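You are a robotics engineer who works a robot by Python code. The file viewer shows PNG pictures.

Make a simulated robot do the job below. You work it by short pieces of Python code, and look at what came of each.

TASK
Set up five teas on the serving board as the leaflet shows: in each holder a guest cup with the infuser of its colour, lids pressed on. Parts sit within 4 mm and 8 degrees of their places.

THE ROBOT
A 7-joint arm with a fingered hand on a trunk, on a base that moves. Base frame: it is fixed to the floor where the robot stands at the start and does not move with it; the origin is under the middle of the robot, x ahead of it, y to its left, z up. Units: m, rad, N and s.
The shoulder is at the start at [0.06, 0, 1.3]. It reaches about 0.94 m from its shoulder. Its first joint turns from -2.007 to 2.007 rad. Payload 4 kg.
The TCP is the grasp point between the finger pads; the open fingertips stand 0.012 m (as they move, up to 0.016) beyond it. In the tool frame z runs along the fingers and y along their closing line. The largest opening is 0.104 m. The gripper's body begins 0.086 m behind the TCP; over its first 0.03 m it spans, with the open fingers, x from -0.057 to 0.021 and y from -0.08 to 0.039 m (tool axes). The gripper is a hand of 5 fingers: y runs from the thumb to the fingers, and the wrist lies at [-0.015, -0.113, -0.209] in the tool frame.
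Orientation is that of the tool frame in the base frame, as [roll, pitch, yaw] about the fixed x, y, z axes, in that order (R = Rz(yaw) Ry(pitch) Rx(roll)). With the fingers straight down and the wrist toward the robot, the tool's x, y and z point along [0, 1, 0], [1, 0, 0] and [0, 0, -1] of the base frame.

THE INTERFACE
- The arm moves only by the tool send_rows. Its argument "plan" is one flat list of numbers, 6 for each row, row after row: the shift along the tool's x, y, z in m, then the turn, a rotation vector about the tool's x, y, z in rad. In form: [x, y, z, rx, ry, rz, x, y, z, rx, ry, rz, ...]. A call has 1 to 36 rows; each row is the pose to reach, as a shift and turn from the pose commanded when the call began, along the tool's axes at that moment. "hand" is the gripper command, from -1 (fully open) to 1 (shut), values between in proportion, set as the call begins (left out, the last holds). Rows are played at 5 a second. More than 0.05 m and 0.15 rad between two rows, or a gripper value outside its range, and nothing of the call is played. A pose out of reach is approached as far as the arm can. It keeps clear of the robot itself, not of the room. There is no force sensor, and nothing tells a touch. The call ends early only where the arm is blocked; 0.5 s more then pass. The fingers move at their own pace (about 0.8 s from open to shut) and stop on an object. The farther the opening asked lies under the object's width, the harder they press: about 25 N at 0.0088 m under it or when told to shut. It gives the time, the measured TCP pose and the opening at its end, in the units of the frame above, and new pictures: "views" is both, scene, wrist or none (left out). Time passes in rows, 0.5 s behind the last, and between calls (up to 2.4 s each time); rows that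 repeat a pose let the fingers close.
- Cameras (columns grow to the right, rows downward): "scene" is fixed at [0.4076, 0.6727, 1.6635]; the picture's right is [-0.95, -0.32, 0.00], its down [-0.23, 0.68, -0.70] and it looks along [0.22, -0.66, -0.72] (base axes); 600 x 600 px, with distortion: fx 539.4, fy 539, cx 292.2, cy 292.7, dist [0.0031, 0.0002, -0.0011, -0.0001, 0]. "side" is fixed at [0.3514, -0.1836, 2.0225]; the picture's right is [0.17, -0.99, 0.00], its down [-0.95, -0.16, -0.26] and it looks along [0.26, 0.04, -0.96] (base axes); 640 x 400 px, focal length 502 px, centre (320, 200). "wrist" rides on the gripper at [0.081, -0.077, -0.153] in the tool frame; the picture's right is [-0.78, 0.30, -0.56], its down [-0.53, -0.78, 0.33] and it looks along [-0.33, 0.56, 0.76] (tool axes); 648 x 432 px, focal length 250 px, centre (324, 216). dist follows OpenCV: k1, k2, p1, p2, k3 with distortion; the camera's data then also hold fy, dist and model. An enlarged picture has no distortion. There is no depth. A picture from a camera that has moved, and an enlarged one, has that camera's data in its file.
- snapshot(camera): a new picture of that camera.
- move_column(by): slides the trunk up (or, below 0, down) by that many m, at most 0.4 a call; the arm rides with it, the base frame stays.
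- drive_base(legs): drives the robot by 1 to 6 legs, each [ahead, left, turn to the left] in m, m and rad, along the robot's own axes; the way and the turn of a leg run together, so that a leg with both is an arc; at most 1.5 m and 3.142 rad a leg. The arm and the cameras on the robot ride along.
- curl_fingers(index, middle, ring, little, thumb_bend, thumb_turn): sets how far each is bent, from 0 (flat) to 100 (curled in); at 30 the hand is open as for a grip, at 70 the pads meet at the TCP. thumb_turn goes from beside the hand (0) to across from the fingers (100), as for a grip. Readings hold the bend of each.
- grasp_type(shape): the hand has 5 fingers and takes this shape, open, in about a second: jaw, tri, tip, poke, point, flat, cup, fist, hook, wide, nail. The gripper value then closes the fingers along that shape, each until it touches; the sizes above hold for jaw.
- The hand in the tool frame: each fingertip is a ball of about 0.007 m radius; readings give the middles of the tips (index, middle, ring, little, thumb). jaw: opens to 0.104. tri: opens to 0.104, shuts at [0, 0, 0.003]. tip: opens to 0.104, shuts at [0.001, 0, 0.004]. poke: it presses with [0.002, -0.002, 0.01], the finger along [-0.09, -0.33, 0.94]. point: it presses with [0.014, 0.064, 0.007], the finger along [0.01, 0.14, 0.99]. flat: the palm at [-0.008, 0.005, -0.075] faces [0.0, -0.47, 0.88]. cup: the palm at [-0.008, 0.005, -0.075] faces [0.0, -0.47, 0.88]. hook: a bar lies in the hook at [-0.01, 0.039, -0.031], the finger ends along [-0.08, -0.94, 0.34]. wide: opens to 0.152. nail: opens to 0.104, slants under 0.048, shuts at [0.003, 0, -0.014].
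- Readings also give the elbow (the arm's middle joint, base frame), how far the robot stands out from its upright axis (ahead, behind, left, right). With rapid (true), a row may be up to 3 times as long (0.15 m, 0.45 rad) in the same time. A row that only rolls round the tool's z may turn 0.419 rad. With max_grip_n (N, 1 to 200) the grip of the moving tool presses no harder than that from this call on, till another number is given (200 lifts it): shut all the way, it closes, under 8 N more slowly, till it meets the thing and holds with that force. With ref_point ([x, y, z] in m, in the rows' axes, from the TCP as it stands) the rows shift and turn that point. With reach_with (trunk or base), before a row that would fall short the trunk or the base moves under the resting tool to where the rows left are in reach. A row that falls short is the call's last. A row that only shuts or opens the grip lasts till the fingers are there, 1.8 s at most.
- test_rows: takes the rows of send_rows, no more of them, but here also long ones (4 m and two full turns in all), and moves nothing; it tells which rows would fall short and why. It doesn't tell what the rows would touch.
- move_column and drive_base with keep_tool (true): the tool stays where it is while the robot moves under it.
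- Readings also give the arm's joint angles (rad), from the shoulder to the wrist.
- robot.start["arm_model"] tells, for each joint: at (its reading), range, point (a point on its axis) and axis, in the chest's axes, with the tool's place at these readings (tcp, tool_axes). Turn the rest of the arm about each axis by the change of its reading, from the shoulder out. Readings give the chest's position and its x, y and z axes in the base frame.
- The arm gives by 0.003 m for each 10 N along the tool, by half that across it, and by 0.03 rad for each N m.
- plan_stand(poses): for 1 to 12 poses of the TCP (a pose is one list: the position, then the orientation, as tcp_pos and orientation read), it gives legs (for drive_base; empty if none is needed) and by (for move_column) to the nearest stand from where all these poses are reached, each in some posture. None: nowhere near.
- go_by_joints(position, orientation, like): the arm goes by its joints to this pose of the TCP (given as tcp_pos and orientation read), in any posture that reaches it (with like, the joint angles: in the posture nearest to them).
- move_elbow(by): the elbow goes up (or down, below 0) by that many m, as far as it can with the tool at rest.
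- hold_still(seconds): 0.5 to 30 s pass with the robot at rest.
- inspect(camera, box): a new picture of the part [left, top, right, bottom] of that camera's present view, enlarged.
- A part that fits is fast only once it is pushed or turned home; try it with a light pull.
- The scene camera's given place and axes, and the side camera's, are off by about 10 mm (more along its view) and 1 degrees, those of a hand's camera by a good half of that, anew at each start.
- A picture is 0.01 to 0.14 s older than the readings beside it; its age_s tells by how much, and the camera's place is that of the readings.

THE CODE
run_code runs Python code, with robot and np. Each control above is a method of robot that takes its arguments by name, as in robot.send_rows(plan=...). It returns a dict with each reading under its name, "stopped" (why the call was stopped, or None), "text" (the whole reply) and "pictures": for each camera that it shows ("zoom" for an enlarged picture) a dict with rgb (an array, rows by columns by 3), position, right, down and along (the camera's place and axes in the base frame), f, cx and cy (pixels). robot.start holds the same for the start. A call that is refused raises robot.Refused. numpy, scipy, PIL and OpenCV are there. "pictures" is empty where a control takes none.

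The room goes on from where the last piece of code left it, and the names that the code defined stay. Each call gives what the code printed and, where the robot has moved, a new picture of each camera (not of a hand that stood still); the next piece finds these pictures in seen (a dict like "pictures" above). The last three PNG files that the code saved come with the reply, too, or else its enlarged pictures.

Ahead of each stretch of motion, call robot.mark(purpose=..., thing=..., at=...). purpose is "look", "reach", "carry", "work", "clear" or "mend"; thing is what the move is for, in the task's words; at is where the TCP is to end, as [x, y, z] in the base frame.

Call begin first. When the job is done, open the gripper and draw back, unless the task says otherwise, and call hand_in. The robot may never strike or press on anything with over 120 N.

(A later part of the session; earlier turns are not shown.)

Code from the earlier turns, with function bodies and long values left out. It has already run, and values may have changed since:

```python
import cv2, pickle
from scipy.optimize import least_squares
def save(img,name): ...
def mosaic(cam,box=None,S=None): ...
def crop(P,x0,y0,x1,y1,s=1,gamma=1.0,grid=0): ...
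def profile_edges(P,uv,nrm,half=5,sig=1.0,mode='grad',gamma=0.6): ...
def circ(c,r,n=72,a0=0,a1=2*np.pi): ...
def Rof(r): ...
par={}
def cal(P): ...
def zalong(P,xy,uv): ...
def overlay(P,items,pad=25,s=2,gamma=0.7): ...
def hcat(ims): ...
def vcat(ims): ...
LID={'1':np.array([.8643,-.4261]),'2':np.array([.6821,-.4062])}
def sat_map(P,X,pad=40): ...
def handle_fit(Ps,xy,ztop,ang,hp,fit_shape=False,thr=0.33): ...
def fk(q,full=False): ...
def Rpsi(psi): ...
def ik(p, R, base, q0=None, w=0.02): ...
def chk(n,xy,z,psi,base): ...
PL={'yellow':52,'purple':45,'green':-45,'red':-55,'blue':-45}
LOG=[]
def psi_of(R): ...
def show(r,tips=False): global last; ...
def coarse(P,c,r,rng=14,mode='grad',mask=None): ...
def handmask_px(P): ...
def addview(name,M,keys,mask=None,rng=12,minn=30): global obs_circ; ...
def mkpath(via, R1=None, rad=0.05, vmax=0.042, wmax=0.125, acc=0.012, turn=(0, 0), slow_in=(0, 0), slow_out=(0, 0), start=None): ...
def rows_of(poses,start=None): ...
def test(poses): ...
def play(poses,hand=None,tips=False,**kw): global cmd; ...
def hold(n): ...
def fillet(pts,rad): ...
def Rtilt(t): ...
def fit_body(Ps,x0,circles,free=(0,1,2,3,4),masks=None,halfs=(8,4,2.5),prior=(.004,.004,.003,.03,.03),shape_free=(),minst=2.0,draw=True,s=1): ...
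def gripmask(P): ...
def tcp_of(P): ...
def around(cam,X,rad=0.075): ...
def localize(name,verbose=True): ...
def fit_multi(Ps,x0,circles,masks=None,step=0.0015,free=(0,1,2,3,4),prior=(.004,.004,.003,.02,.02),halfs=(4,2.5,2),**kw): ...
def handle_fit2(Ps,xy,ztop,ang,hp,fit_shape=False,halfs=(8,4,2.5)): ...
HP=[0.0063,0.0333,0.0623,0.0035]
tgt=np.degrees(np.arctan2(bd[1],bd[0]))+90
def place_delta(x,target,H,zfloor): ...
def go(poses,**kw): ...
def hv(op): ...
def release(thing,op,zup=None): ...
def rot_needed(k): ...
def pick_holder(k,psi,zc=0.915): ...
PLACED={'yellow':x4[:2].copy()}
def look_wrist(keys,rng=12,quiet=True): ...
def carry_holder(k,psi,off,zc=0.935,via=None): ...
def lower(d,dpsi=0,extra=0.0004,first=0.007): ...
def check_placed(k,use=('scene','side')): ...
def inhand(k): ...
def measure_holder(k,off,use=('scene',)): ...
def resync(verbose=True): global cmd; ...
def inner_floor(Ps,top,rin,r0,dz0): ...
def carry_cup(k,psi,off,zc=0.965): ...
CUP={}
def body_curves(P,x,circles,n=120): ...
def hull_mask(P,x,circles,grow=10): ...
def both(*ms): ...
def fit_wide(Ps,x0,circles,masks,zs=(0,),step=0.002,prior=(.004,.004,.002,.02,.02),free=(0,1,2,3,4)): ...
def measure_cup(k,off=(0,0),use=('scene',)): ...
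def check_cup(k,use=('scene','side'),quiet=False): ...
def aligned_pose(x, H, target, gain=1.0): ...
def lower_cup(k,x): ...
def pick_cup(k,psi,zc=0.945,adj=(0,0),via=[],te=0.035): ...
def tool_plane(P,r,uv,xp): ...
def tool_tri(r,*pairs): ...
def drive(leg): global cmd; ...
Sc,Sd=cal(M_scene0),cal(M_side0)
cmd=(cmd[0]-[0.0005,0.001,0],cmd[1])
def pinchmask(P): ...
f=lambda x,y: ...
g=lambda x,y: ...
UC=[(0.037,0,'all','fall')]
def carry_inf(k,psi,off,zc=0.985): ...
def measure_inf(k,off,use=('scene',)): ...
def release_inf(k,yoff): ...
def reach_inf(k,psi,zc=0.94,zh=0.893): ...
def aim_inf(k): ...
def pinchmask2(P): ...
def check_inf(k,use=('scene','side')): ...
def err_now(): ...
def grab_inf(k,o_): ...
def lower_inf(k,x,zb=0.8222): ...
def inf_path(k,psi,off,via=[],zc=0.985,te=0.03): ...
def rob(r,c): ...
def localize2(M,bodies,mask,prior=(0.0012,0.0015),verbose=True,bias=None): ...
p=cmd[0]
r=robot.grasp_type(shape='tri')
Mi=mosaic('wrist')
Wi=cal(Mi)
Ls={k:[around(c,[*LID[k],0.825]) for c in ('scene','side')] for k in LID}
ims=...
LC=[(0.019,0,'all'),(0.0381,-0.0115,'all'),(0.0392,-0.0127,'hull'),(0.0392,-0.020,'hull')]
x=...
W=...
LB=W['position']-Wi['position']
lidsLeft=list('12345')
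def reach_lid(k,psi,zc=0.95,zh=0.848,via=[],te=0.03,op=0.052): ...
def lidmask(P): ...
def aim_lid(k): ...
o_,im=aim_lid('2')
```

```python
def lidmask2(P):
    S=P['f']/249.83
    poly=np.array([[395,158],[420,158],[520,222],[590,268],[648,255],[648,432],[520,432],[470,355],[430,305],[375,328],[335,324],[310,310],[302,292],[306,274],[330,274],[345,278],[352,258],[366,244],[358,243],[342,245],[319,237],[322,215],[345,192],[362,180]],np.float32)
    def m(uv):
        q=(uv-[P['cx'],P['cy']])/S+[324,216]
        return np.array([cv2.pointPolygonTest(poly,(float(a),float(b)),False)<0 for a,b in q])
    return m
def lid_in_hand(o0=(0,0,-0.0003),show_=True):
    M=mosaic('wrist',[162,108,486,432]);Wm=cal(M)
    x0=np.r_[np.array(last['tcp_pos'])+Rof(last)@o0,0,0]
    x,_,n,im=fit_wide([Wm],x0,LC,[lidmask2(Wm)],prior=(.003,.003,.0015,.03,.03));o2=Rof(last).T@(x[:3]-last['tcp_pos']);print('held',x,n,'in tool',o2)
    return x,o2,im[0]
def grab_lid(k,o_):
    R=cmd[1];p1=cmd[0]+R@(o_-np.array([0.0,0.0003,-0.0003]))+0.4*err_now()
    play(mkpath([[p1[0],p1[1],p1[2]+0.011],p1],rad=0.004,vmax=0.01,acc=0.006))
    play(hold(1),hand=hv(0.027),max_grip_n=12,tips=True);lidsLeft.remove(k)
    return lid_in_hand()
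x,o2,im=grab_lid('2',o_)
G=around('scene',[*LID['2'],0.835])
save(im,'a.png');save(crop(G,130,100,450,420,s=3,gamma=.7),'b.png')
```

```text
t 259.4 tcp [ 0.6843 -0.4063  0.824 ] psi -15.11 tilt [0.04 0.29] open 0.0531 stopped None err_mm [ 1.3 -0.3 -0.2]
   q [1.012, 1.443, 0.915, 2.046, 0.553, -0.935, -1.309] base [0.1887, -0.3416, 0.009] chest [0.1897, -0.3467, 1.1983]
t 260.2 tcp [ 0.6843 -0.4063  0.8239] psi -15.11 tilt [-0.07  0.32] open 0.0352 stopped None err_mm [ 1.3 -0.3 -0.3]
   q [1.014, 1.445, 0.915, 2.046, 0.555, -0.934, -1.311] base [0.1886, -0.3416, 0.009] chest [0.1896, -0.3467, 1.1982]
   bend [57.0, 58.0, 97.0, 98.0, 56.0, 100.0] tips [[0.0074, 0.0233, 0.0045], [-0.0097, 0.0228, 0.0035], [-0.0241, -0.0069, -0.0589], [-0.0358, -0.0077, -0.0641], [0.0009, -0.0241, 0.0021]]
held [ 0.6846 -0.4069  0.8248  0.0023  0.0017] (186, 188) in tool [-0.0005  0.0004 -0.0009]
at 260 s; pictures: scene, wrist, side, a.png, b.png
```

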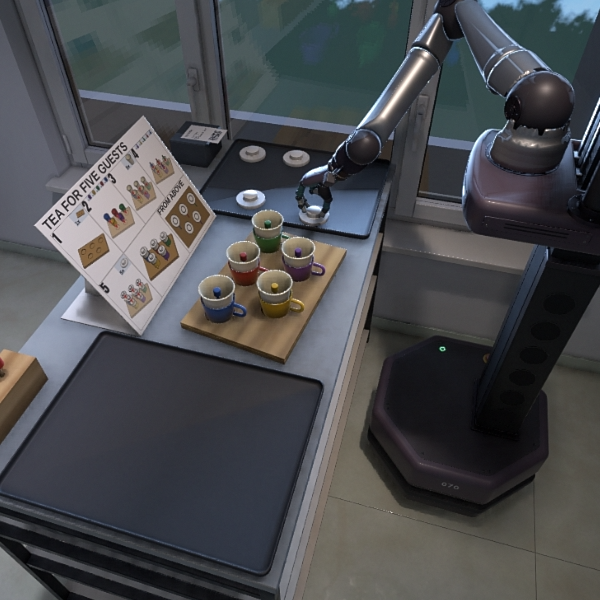

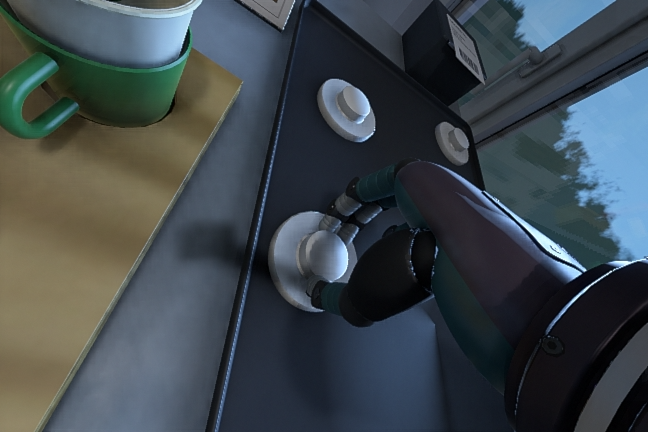

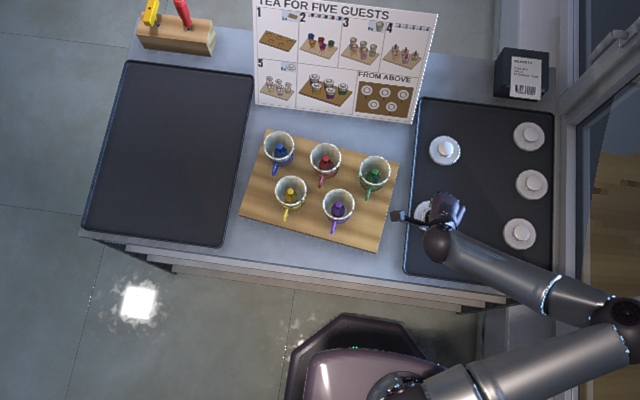

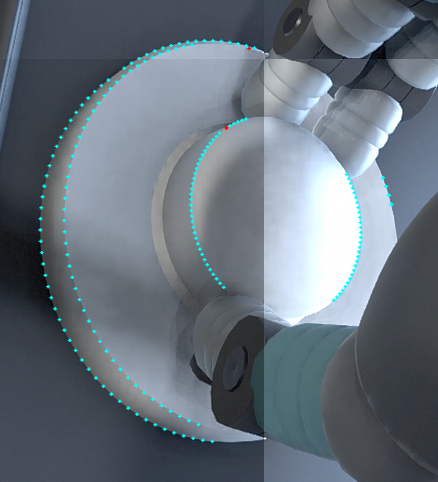

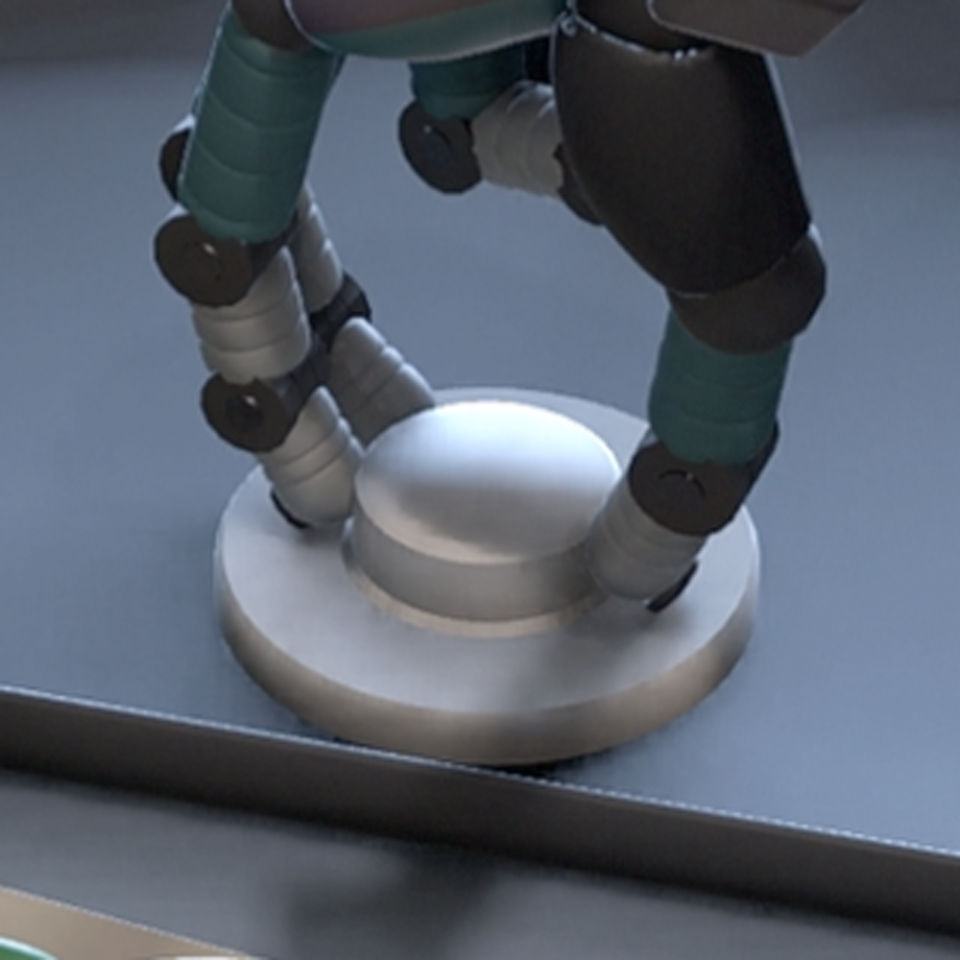

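```python
LIDP={}
def carry_lid(k,psi,o2,zc=0.955,via=[],te=0.03,zh=0.9225):
    q=CUP[k]-(Rpsi(psi)@np.r_[o2[:2],0])[:2]-LB[:2];p=cmd[0]
    robot.mark(purpose='carry',thing='lid for the '+k+' tea',at=[*map(float,q),0.912])
    pp=mkpath([[p[0],p[1],zc]]+via+[[*q,zc],[*q,zh]],psi,rad=[(0.045,0.04)]+[0.1]*len(via)+[(0.05,0.025)],turn=(0.06,te),vmax=0.04,acc=0.011,slow_in=(0.008,0.008),slow_out=(0.008,0.006))
    go(pp,tips=True)
def measure_lid(k,o2,use=('scene',),dz=0):
    M=mosaic('wrist');Wm=cal(M)
    x0=np.r_[np.array(last['tcp_pos'])+Rof(last)@o2,0,0]
    xw,cs,n,im=fit_wide([Wm],x0,LC,[lidmask2(Wm)],prior=(.003,.003,.0015,.03,.03));o3=Rof(last).T@(xw[:3]-last['tcp_pos']);print('wrist raw',xw,n,'in tool',o3)
    bodies=[([*CUP[c],0.8966,0,0],UC) for c in CUP if c not in LIDP and c!=k]+[([*LID[c],0.8249,0,0],LC) for c in lidsLeft]+[(LIDP[c],LC) for c in LIDP]
    bodies+=[([*PLACED[k],0.8669,0,0],[(0.0354,0,'all')])]
    W=localize2(M,bodies,both(lidmask2(Wm),hull_mask(Wm,xw,LC)))
    xw[:3]+=W['position']-Wm['position']
    xw2,cs,n,im=fit_wide([W],xw,LC,[lidmask2(Wm)],step=0.0007,prior=(.003,.003,.0015,.03,.03));print('wrist',xw2,n)
    Ps=[around(c,[*CUP[k],0.915]) for c in use]
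    xs,cs,n,im=fit_body(Ps,xw2,LC,free=(0,1),halfs=(5,3,2),minst=1.0);print('fixed cams',xs[:2]-xw2[:2],n)
    x,cs,n,im=fit_wide([W]+Ps,xw2,LC,[lidmask2(W)]+[None]*len(use),step=0.0007,prior=(.003,.003,.002,.03,.03));print('all',x,n)
    bot=x[:3]+Rtilt(x[3:5])@[0,0,-0.016];print('skirt to cup mm',(bot[:2]-CUP[k])*1000,'lean deg',np.degrees(x[3:5]))
    save(hcat(im+[overlay(Ps[0],[circ([*CUP[k],0.8966],0.037,60)],s=2,pad=50)]),'a.png')
    return x,o3
carry_lid('yellow',-10,o2)
x,o2=measure_lid('yellow',o2)
```

```text
t 265.2 tcp [ 0.672  -0.0591  0.9221] psi -10.13 tilt [-0.21 -0.02] open 0.0324 stopped None err_mm [ 0.3  0.3 -0.4]
   q [0.079, 1.33, 1.164, 1.82, 1.091, -1.37, -1.089] base [0.1887, -0.3416, 0.009] chest [0.1897, -0.3447, 1.1993]
   bend [58.0, 59.0, 100.0, 100.0, 58.0, 100.0] tips [[0.0079, 0.0236, 0.0044], [-0.008, 0.022, 0.002], [-0.0251, -0.0033, -0.0649], [-0.037, -0.0065, -0.0703], [0.0002, -0.023, 0.0027]]
wrist raw [ 0.6732 -0.0599  0.9208  0.0071  0.0075] (174, 178) in tool [-0.0006  0.0013  0.0013]
localize2 shift_mm [-0.2  0.2  1.3] turn [-0.0001 -0.001   0.0008] inl 190 207
wrist [ 0.6729 -0.0596  0.922   0.0073  0.0062] (175, 179)
fixed cams [ 0.0004 -0.0001] (245, 269)
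all [ 0.673  -0.0595  0.9222  0.0107  0.0057] (398, 438)
skirt to cup mm [1.5983 0.1095] lean deg [0.6143 0.3261]
at 265 s; pictures: scene, wrist, side, a.png
```

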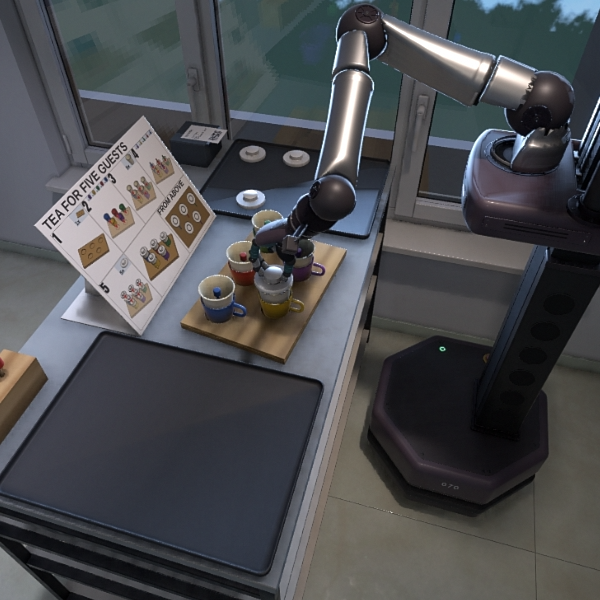

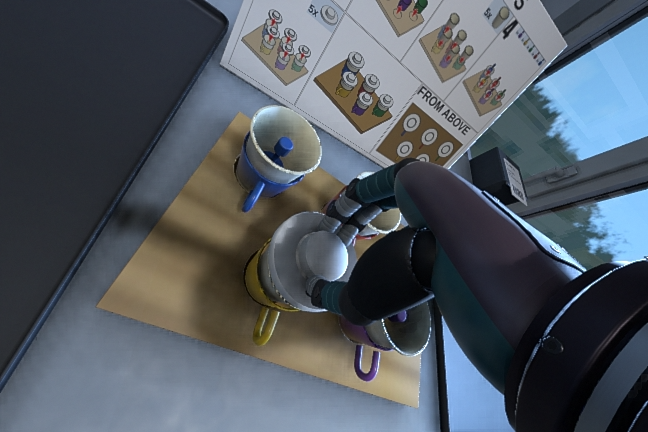

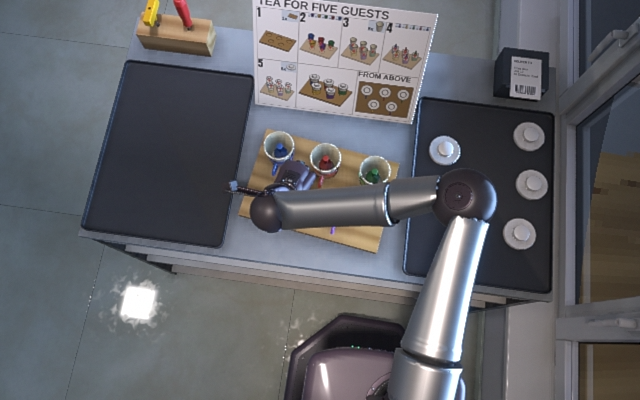

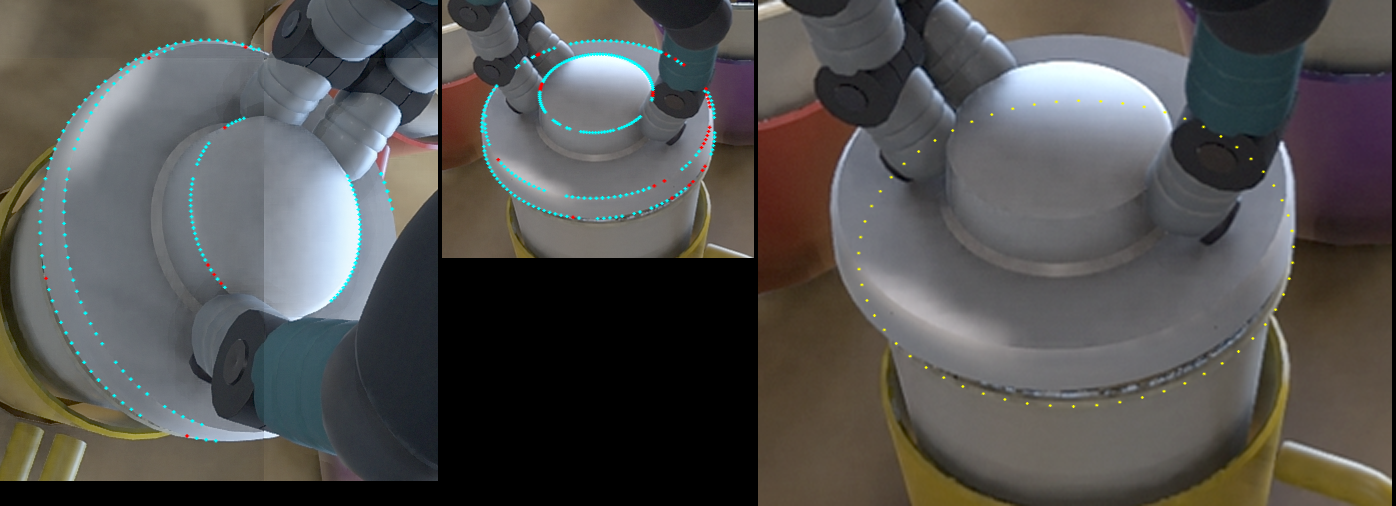

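```python
def lid_target(k,x,ztop):
    p1,R1=aligned_pose(x,0.016,[*CUP[k],ztop-0.016],gain=0.8);return p1+0.4*err_now()*[1,1,0],R1
def lid_state(k,x0,tag='a.png',use=('scene',)):
    Ps=[around(c,[*CUP[k],0.905]) for c in use];M=mosaic('wrist');Wm=cal(M)
    xw,cs,n,im=fit_wide([Wm],np.r_[np.array(last['tcp_pos'])+Rof(last)@o2,0,0],LC,[lidmask2(Wm)],prior=(.003,.003,.0015,.03,.03));print('wrist raw',xw,n,'in tool',Rof(last).T@(xw[:3]-last['tcp_pos']))
    bodies=[([*CUP[c],0.8966,0,0],UC) for c in CUP if c not in LIDP and c!=k]+[([*LID[c],0.8249,0,0],LC) for c in lidsLeft]+[(LIDP[c],LC) for c in LIDP]+[([*PLACED[k],0.8669,0,0],[(0.0354,0,'all')])]
    W=localize2(M,bodies,both(lidmask2(Wm),hull_mask(Wm,xw,LC)));xw[:3]+=W['position']-Wm['position']
    x,cs,n,im=fit_wide([W]+Ps,xw,LC,[lidmask2(W)]+[None]*len(use),step=0.0007,prior=(.003,.003,.002,.03,.03))
    print('lid',x[:3],n,'off mm',np.round((x[:2]-CUP[k])*1000,1),'lean deg',np.round(np.degrees(x[3:5]),2))
    save(hcat([im[0],overlay(Ps[0],[circ([*CUP[k],0.8669],0.0001,3),circ([*CUP[k],0.8966],0.037,12)],s=2.4,pad=70)]),tag)
    return x
p1,R1=lid_target('yellow',x,0.9115);p=cmd[0];print((p1-p)*1000)
robot.mark(purpose='work',thing='lid for the yellow tea',at=[float(v) for v in p1])
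poses=[(np.r_[p1[:2],p[2]-0.001],R1),(np.r_[p1[:2],p[2]-0.003],R1)]+[(np.r_[p1[:2],z],R1) for z in np.linspace(p[2]-0.003,p1[2],4)[1:]]
play(poses,tips=True);LOG[-1][0]['contact']=True
x=lid_state('yellow',x)
```

```text
[ -1.6088  -0.0646 -10.6818]
t 266.5 tcp [ 0.6715 -0.0592  0.912 ] psi -10.25 tilt [0.53 0.14] open 0.0324 stopped None err_mm [1.4 0.3 0.2]
   q [0.07, 1.344, 1.141, 1.827, 1.058, -1.365, -1.058] base [0.1887, -0.3416, 0.009] chest [0.1897, -0.3447, 1.1993]
   bend [58.0, 59.0, 100.0, 100.0, 58.0, 100.0] tips [[0.0079, 0.0236, 0.0044], [-0.008, 0.022, 0.002], [-0.0251, -0.0033, -0.0649], [-0.037, -0.0065, -0.0703], [0.0002, -0.023, 0.0027]]
wrist raw [ 0.6711 -0.0589  0.9124 -0.0059  0.0032] (168, 171) in tool [ 0.0002 -0.0004 -0.0004]
localize2 shift_mm [ 0.3 -0.9 -0.1] turn [-0.0004 -0.0006  0.0012] inl 163 196
lid [ 0.6713 -0.0596  0.9124] (407, 428) off mm [0.1 0.1] lean deg [-0.13  0.05]
at 267 s; pictures: scene, wrist, side, a.png
```

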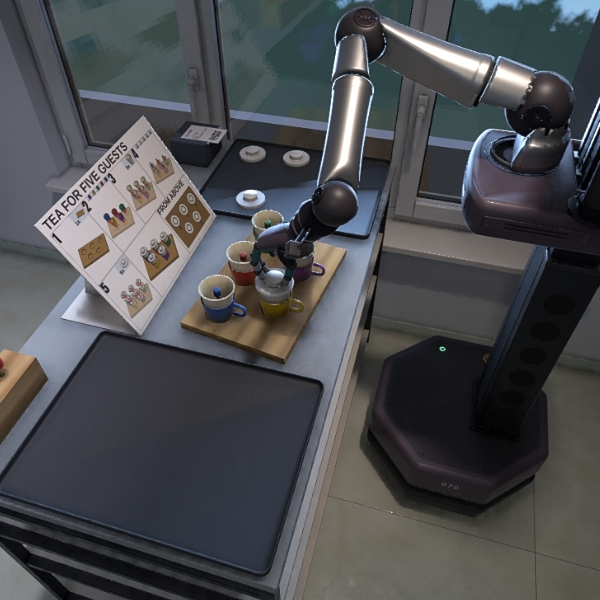

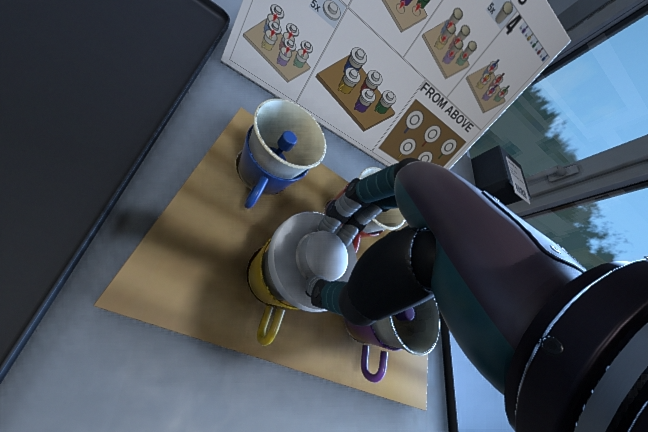

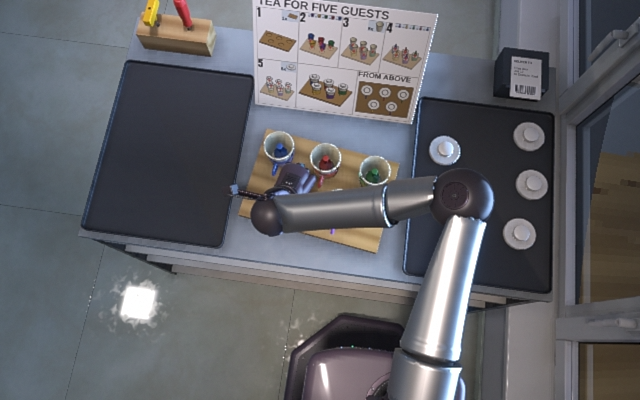

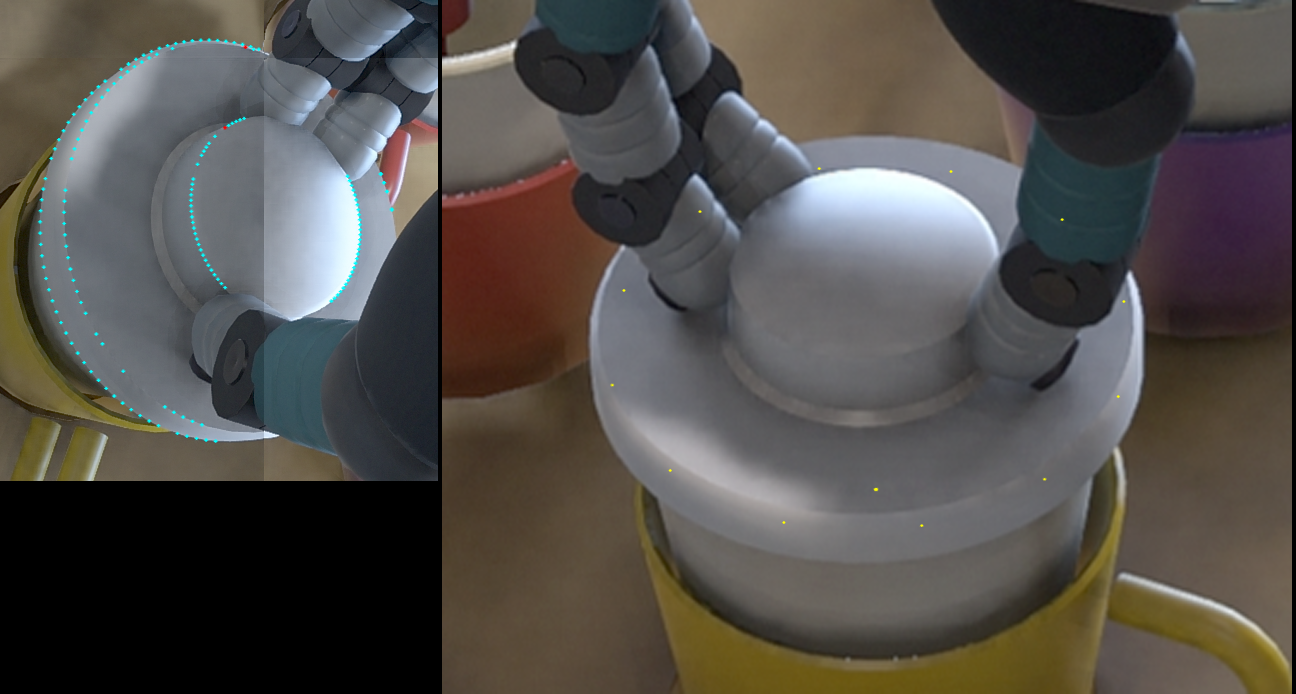

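```python
p,R=cmd;seat=cmd
play([(p-[0,0,z],R) for z in (0.002,0.004,0.005,0.005)],tips=True);LOG[-1][0]['contact']=True
x=lid_state('yellow',x)
```

```text
t 267.4 tcp [ 0.6704 -0.0591  0.9101] psi -10.19 tilt [0.56 0.31] open 0.0324 stopped None err_mm [0.3 0.4 3.3]
   q [0.07, 1.349, 1.138, 1.822, 1.056, -1.36, -1.058] base [0.1886, -0.3416, 0.009] chest [0.1882, -0.3437, 1.1994]
   bend [58.0, 59.0, 100.0, 100.0, 58.0, 100.0] tips [[0.0079, 0.0236, 0.0044], [-0.008, 0.022, 0.002], [-0.0251, -0.0033, -0.0649], [-0.037, -0.0065, -0.0703], [-0.0009, -0.0245, 0.0031]]
wrist raw [ 0.6719 -0.0588  0.911  -0.0044  0.0029] (175, 177) in tool [ 0.0005  0.0014 -0.0008]
localize2 shift_mm [-0.8 -0.8 -0.1] turn [-0.0005 -0.0007  0.0015] inl 178 207
lid [ 0.6709 -0.0594  0.911 ] (424, 438) off mm [-0.2  0.3] lean deg [-0.08 -0.01]
at 267 s; pictures: scene, wrist, side, a.png
```

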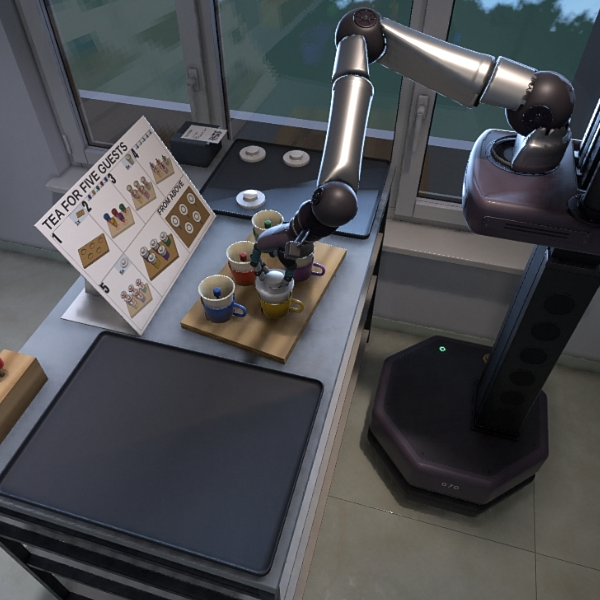

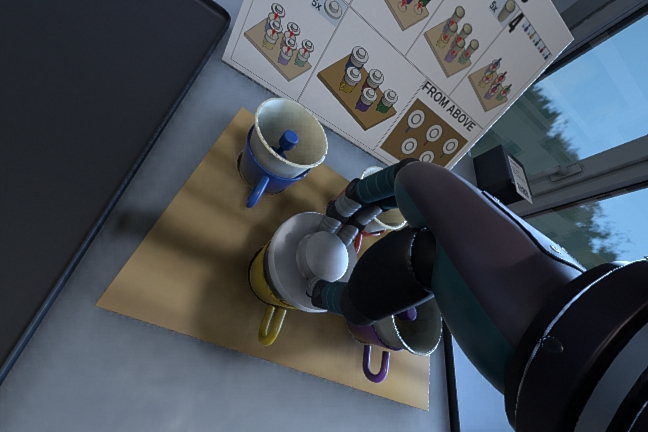

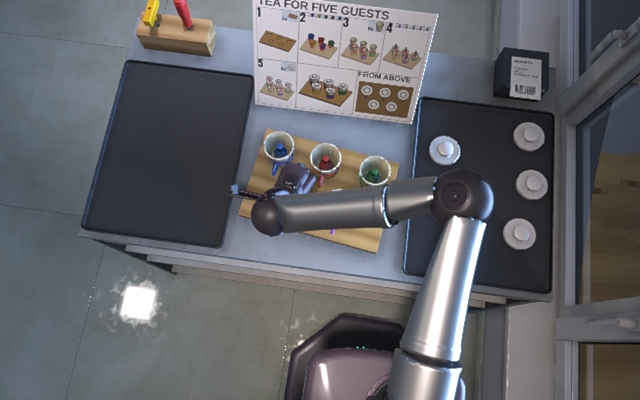

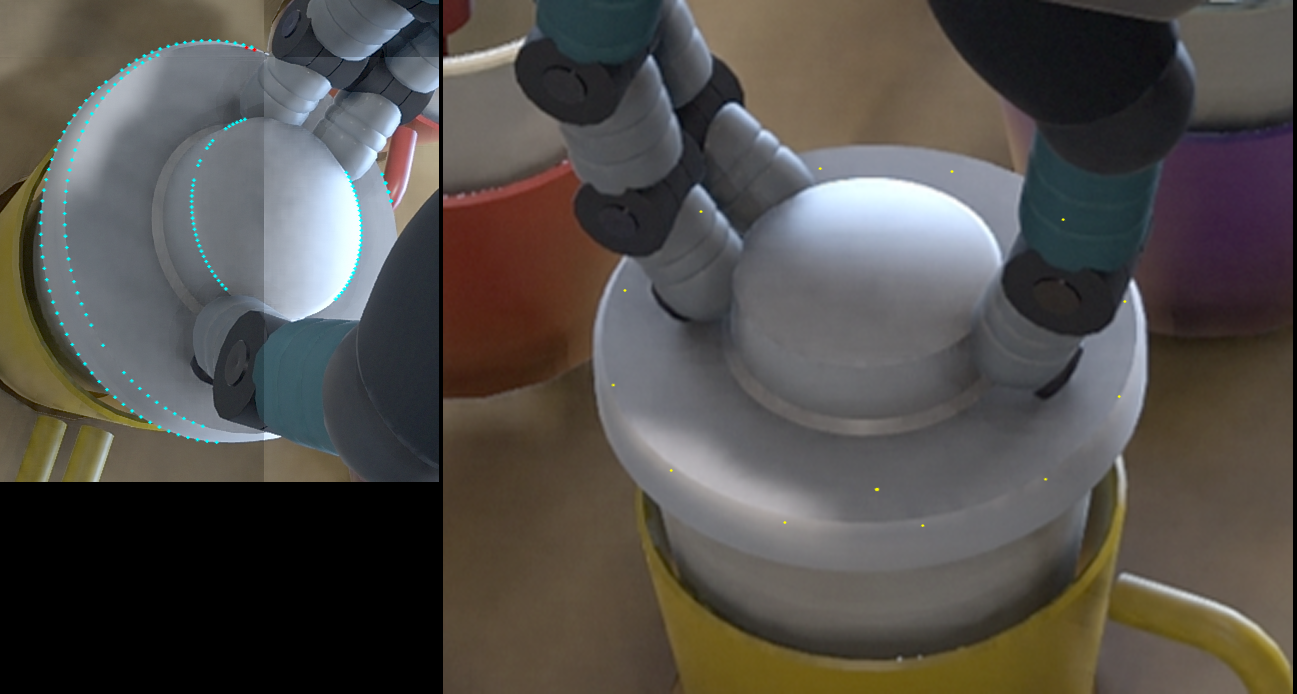

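```python
def wall_radius(k,P=None):
    # radius of the cup wall between holder and lid, from the scene camera
    P=P or around('scene',[*CUP[k],0.905])
    best=None
    for r0 in (0.0312,0.032,0.0328):
        c=[(r0,-0.022,'side','grad',(r0-0.0009,-0.029))]
        def f(v):
            cc=[(v[2],-0.019,'side','grad',(v[2]-0.00135,-0.029))];return body_curves(P,np.array([CUP[k][0]+v[0]*0.95,CUP[k][1]+v[0]*0.31,0.8966,0,0]),cc)[0]
        v=np.array([0,0,r0])
        for h in (4,2):
            uv,nr=f(v);e,st=profile_edges(P,uv,nr,h);ok=st>1.0
            s=least_squares(lambda w:np.sum((e-f([w[0],0,w[1]])[0])*nr,1)[ok],[v[0],v[2]],loss='cauchy',f_scale=0.5,x_scale=1e-3);v=np.array([s.x[0],0,s.x[1]])
        sc=(np.abs(s.fun)<0.7).sum()
        if best is None or sc>best[0]: best=(sc,v,ok.sum())
    print('wall radius mm',round(best[1][2]*1000,2),'side shift',round(best[1][0]*1000,2),best[0],best[2]);return best[1][2]
wall_radius('yellow')
p,R=seat
play([(p-[0,0,z],R) for z in (0.0065,0.008,0.008)],tips=True);LOG[-1][0]['contact']=True
x=lid_state('yellow',x)
Gp=around('scene',[*CUP['yellow'],0.905]);wall_radius('yellow',Gp)
```

```text
wall radius mm 32.5 side shift 0.13 22 24
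t 268.1 tcp [ 0.6708 -0.0586  0.9098] psi -10.08 tilt [0.45 0.39] open 0.0326 stopped None err_mm [0.7 0.9 6. ]
   q [0.068, 1.351, 1.136, 1.819, 1.054, -1.356, -1.058] base [0.1886, -0.3416, 0.009] chest [0.1877, -0.3456, 1.1993]
   bend [58.0, 59.0, 100.0, 100.0, 58.0, 100.0] tips [[0.0079, 0.0236, 0.0044], [-0.008, 0.022, 0.002], [-0.0251, -0.0033, -0.0649], [-0.037, -0.0065, -0.0703], [-0.0009, -0.0245, 0.0031]]
wrist raw [ 0.6716 -0.0589  0.9097 -0.005   0.0056] (175, 178) in tool [-0.0002  0.0009  0.0001]
localize2 shift_mm [-0.4 -0.3  1. ] turn [-0.0004 -0.0003  0.0016] inl 166 197
lid [ 0.6712 -0.0591  0.9107] (407, 432) off mm [0.  0.6] lean deg [-0.18  0.22]
wall radius mm 32.61 side shift 0.41 22 25
at 268 s; pictures: scene, wrist, side, a.png
```

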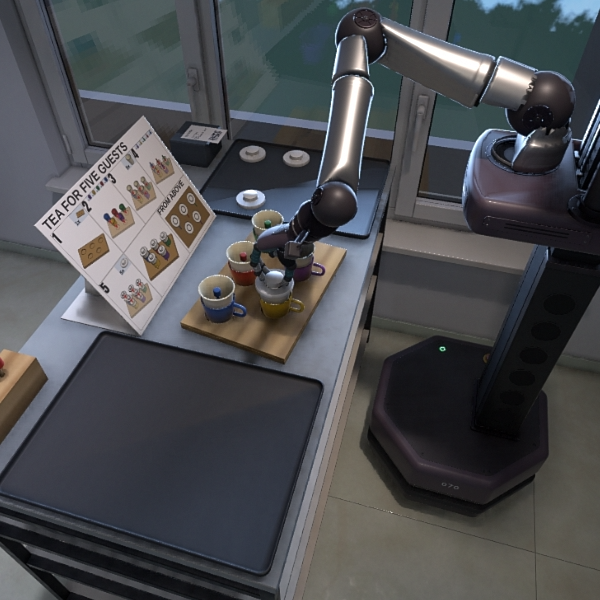

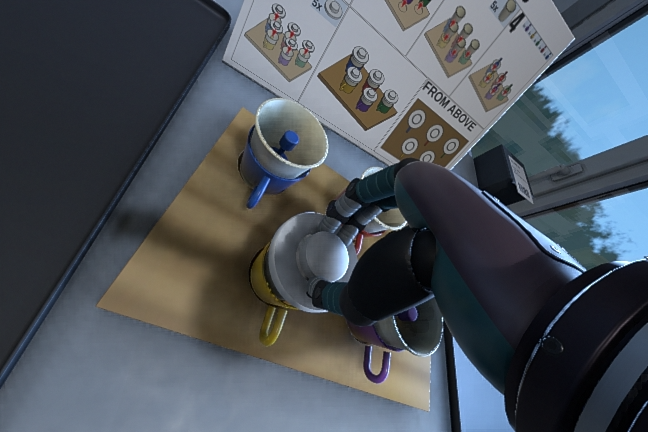

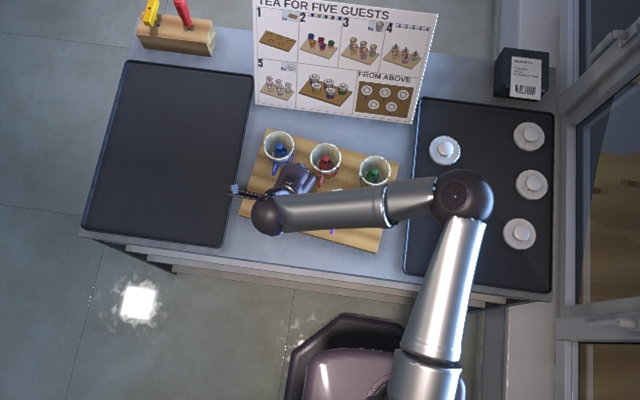

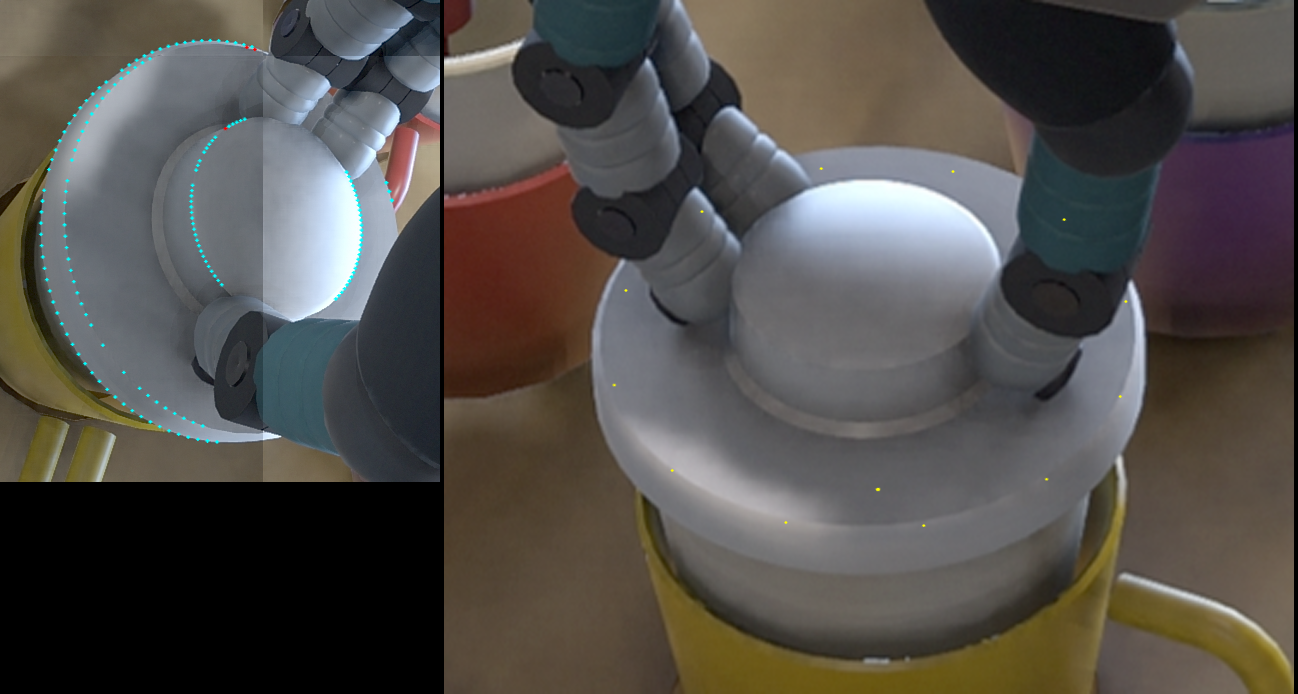

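```python
p,R=seat
play([(p+[0,0,z],R) for z in (-0.004,0,0.003,0.0045)],tips=True);LOG[-1][0]['contact']=True
x=lid_state('yellow',x)
Gq=around('scene',[*CUP['yellow'],0.905]);wall_radius('yellow',Gq)
save(hcat([crop(G_,150,150,450,520,s=2.2,gamma=.7) for G_ in (Gp,Gq)]),'b.png')
```

```text
t 269.2 tcp [ 0.6713 -0.0593  0.9159] psi -10.08 tilt [0.54 0.25] open 0.0317 stopped None err_mm [ 1.2  0.2 -0.4]
   q [0.072, 1.333, 1.143, 1.829, 1.068, -1.363, -1.059] base [0.1887, -0.3416, 0.009] chest [0.1893, -0.3447, 1.1987]
   bend [58.0, 59.0, 100.0, 100.0, 58.0, 100.0] tips [[0.0079, 0.0236, 0.0044], [-0.008, 0.022, 0.002], [-0.0251, -0.0033, -0.0649], [-0.037, -0.0065, -0.0703], [-0.0004, -0.0234, 0.0029]]
wrist raw [ 0.6712 -0.0597  0.9166 -0.0096  0.0032] (178, 180) in tool [-0.0004  0.     -0.0007]
localize2 shift_mm [ 0.5 -0.6 -0.4] turn [-0.0003 -0.0001  0.0025] inl 168 195
lid [ 0.6716 -0.0602  0.9165] (422, 433) off mm [ 0.4 -0.5] lean deg [-0.43 -0.04]
wall radius mm 31.55 side shift 0.65 38 40
at 269 s; pictures: scene, wrist, side, a.png, b.png
```

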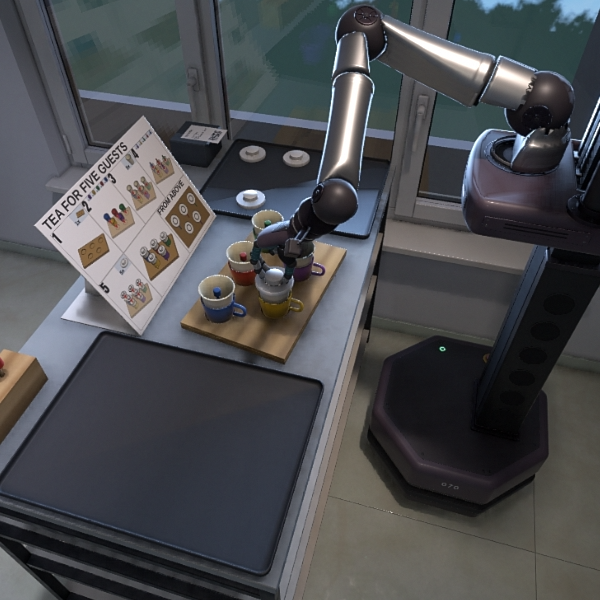

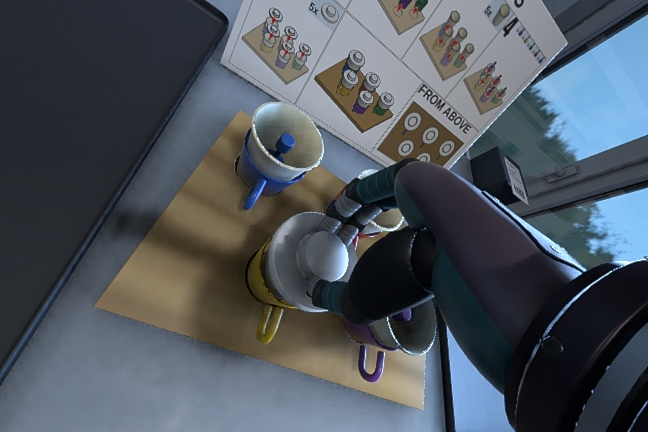

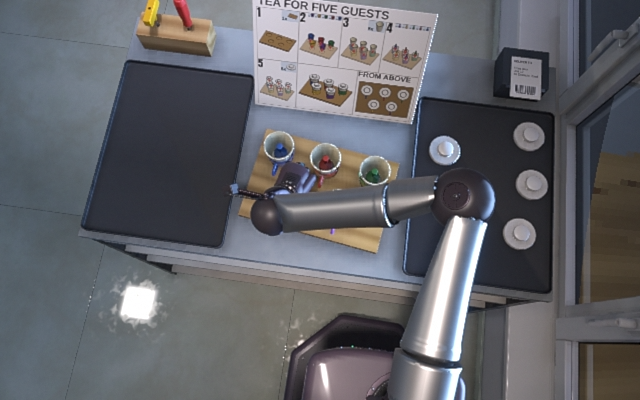

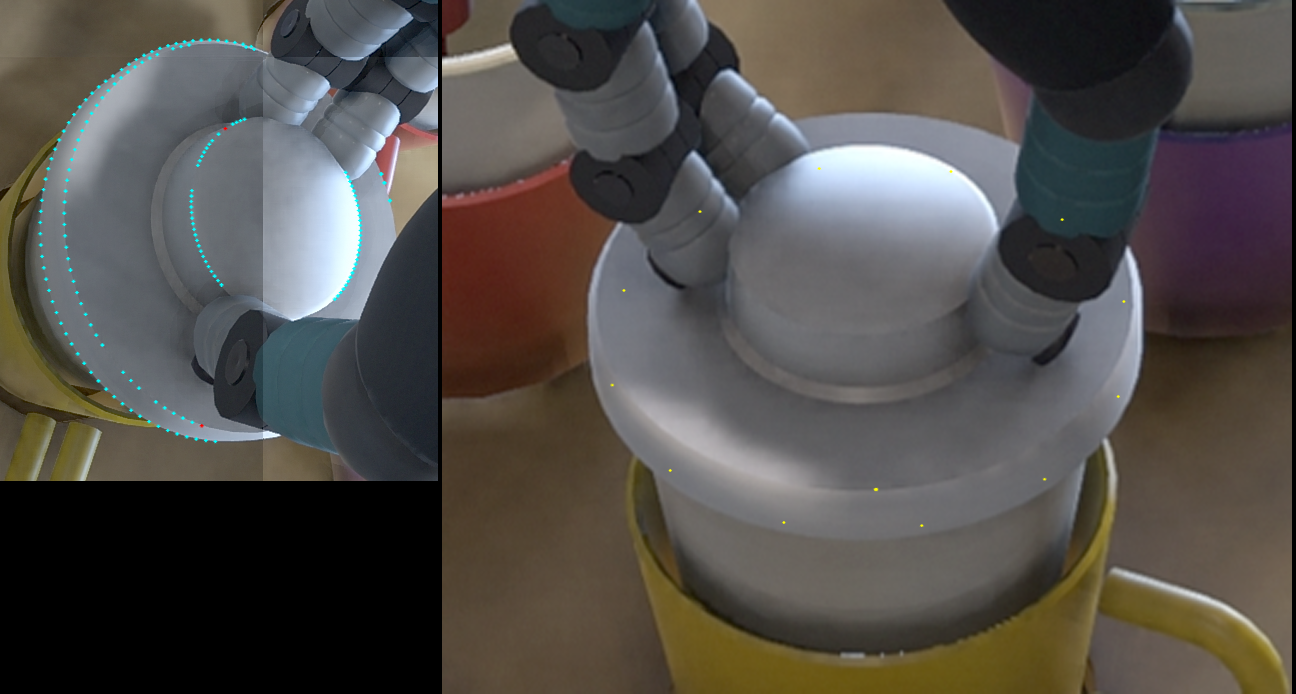

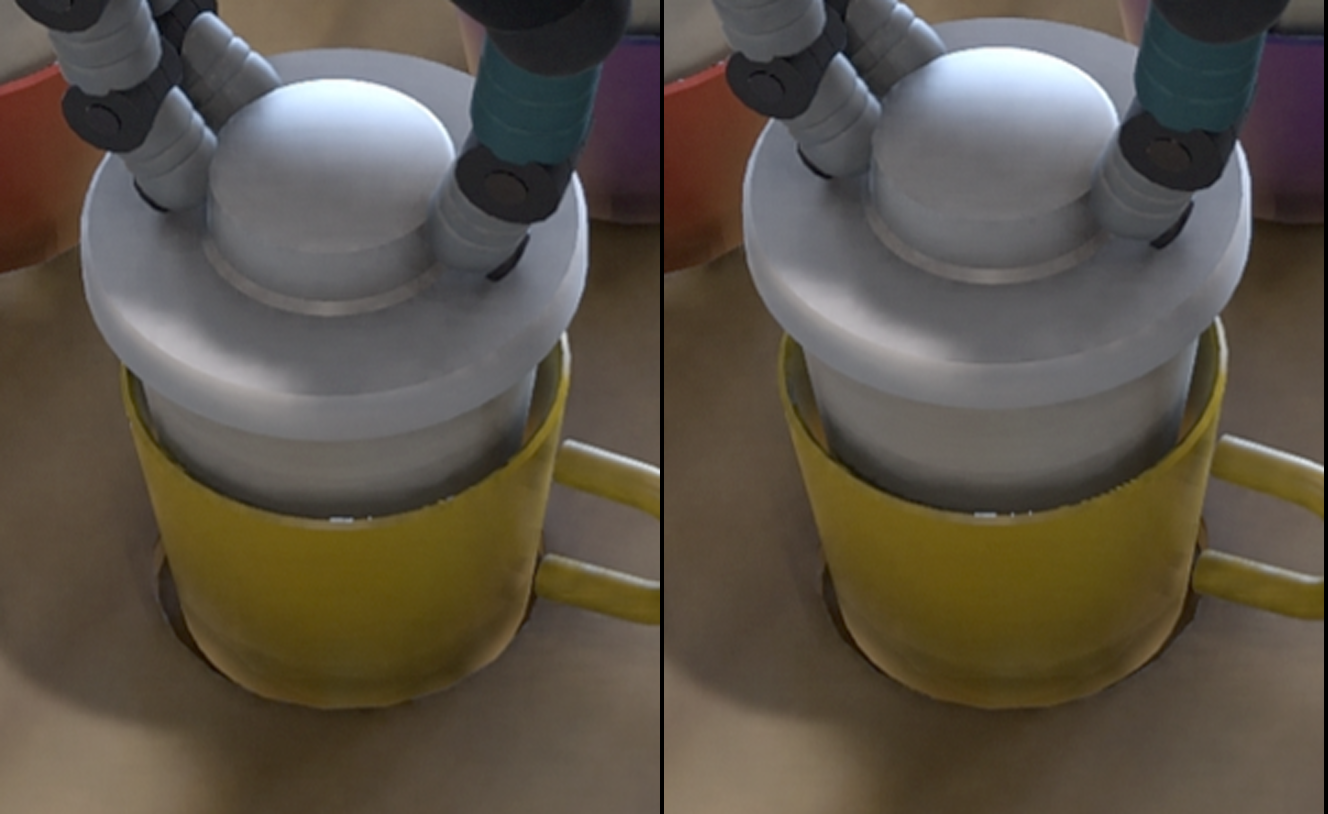

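```python
HB=[(0.0354,0,'all'),(0.0331,0,'all'),(0.0345,-0.006,'side','grad',(0.0295,-0.042))]
def lid_out(P,x): return hull_mask(P,x,LC+[(0.0305,-0.05,'x')],grow=3)
M=mosaic('wrist');Wm=cal(M)
bodies=[([*CUP[c],0.8966,0,0],UC) for c in CUP if c!='yellow']+[([*PLACED[c],0.8669,0,0],[HB[2]]) for c in ('blue','purple')]
W=localize2(M,bodies,both(lidmask2(Wm),hull_mask(Wm,x,LC)))
xh,cs,n,im=fit_wide([W,Gq],[*PLACED['yellow'],0.8669,0,0],HB,[both(lidmask2(W),lid_out(W,x)),hull_mask(Gq,x,LC,3)],step=0.001)
print(xh,n,(xh[:2]-PLACED['yellow'])*1000,(xh[:2]-par['P_yellow'])*1000)
for G_ in (Gp,Gq):
    xh_,cs,n,im2=fit_wide([G_],[*PLACED['yellow'],0.8669,0,0],HB,[hull_mask(G_,x,LC,3)],step=0.001,free=(0,1));print(xh_,n,np.degrees(handle_fit2([G_],xh_[:2],0.8669,np.radians(tgt),HP)[0]))
save(hcat(im+im2),'a.png')
```

```text
localize2 shift_mm [ 0.7 -1.  -0.6] turn [ 0.0002 -0.0001  0.001 ] inl 200 221
[ 0.672  -0.0597  0.8665  0.0087 -0.0095] (223, 235) [ 2.2801 -0.1906] [ 0.8855 -1.1703]
[ 0.6708 -0.0618  0.8669  0.      0.    ] (79, 108) [170.4785]
[ 0.6719 -0.0597  0.8669  0.      0.    ] (110, 121) [174.0338]
at 269 s; pictures: a.png
```

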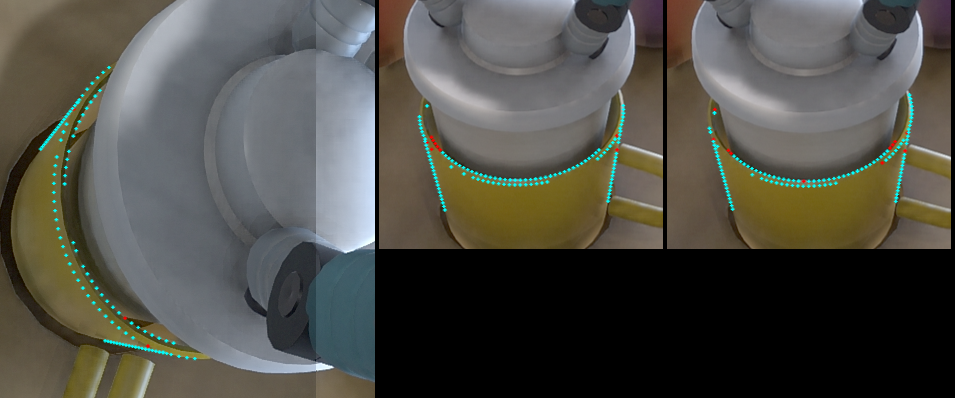

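```python
p,R=seat;s=np.array([-0.0002,0.0007,0])
play([(p+s*a+[0,0,z],R) for a,z in ((0.6,0.003),(1,0.0),(1,-0.002),(1,-0.003))],tips=True);LOG[-1][0]['contact']=True
x=lid_state('yellow',x,tag='b.png')
def release_lid(k):
    p,R=cmd;robot.mark(purpose='clear',thing='lid of the '+k+' tea',at=[float(p[0]),float(p[1]),0.925])
    return play([cmd,(p+[0,0,0.004],R),(p+[0,0,0.014],R)],hand=hv(0.05))
release_lid('yellow')
resync()
reach_lid('1',-15)
o_,im=aim_lid('1')
def check_tea(k,use=('scene','side')):
    Ps=[around(c,[*CUP[k],0.895]) for c in use]
    x,cs,n,im=fit_wide(Ps,[*CUP[k],0.911,0,0],LC,[None]*len(Ps),step=0.001,prior=(.004,.004,.002,.03,.03));LIDP[k]=x.copy()
    print(k,'lid',x[:3],n,'lean',np.round(np.degrees(x[3:]),2),'to pocket',np.round((x[:2]-par['P_'+k])*1000,1),'to earlier cup',np.round((x[:2]-CUP[k])*1000,1))
    xh,cs,n,im2=fit_wide(Ps,[*PLACED[k],0.8669,0,0],HB,[hull_mask(P,x,LC,3) for P in Ps],step=0.0012,free=(0,1))
    h=handle_fit2(Ps,xh[:2],0.8669,np.radians(tgt),HP)
    print('   holder',xh[:2],n,'to pocket',np.round((xh[:2]-par['P_'+k])*1000,1),'lid to holder',np.round((x[:2]-xh[:2])*1000,1),'handle',np.round(np.degrees(h[0]),1),h[1]);PLACED[k]=xh[:2].copy()
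    return hcat(im+im2)
save(check_tea('yellow'),'a.png')
```

```text
t 270.2 tcp [ 0.6709 -0.0581  0.9105] psi -10.19 tilt [0.6  0.24] open 0.0322 stopped None err_mm [1.  0.7 1.7]
   q [0.07, 1.351, 1.145, 1.824, 1.052, -1.37, -1.059] base [0.1886, -0.3416, 0.009] chest [0.1896, -0.3447, 1.1994]
   bend [58.0, 59.0, 100.0, 100.0, 58.0, 100.0] tips [[0.0079, 0.0236, 0.0044], [-0.008, 0.022, 0.002], [-0.0251, -0.0033, -0.0649], [-0.037, -0.0065, -0.0703], [-0.0004, -0.0234, 0.0029]]
wrist raw [ 0.6725 -0.0582  0.9114 -0.012   0.008 ] (169, 170) in tool [ 0.0002  0.0016 -0.0009]
localize2 shift_mm [-0.9 -0.6 -0.1] turn [-0.0012 -0.0002  0.0013] inl 160 186
lid [ 0.6714 -0.0587  0.9115] (409, 431) off mm [0.2 1. ] lean deg [-0.47  0.29]
t 272.2 tcp [ 0.6706 -0.0573  0.9221] psi -10.08 tilt [0.54 0.25] open 0.0501 stopped None err_mm [ 0.7  1.5 -0.7]
   q [0.077, 1.326, 1.162, 1.831, 1.079, -1.375, -1.073] base [0.1886, -0.3416, 0.009] chest [0.1898, -0.3445, 1.1993]
resync mm [ 0.73  0.1  -0.27] deg [-0.001 -0.027 -0.054] rms [0.75 0.72 0.61 0.42 0.91 0.54]
t 276.3 tcp [ 0.8676 -0.427   0.8493] psi -15.00 tilt [-0.11 -0.27] open 0.0525 stopped None err_mm [ 1.  -0.8  1.3]
   q [0.742, 1.438, 0.981, 1.435, 1.042, -0.712, -1.765] base [0.1887, -0.3416, 0.009] chest [0.1903, -0.3459, 1.1971]
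   bend [50.0, 49.0, 95.0, 96.0, 50.0, 100.0] tips [[0.009, 0.0329, 0.0044], [-0.0088, 0.0341, 0.0038], [-0.0251, -0.0075, -0.0552], [-0.0359, -0.0076, -0.062], [-0.0002, -0.0353, 0.0035]]
knob in tool [0.0005 0.0001 0.0232] (275, 285) map [ 0.0019 -0.0007  0.0012]
yellow lid [ 0.6741 -0.061   0.9114] (604, 639) lean [ 0.08 -0.23] to pocket [ 3.  -2.5] to earlier cup [ 2.9 -1.4]
   holder [ 0.6742 -0.06  ] (135, 148) to pocket [ 3.1 -1.5] lid to holder [-0.1 -1. ] handle [173.6] (136, 202)
at 276 s; pictures: scene, wrist, side, b.png, a.png
```

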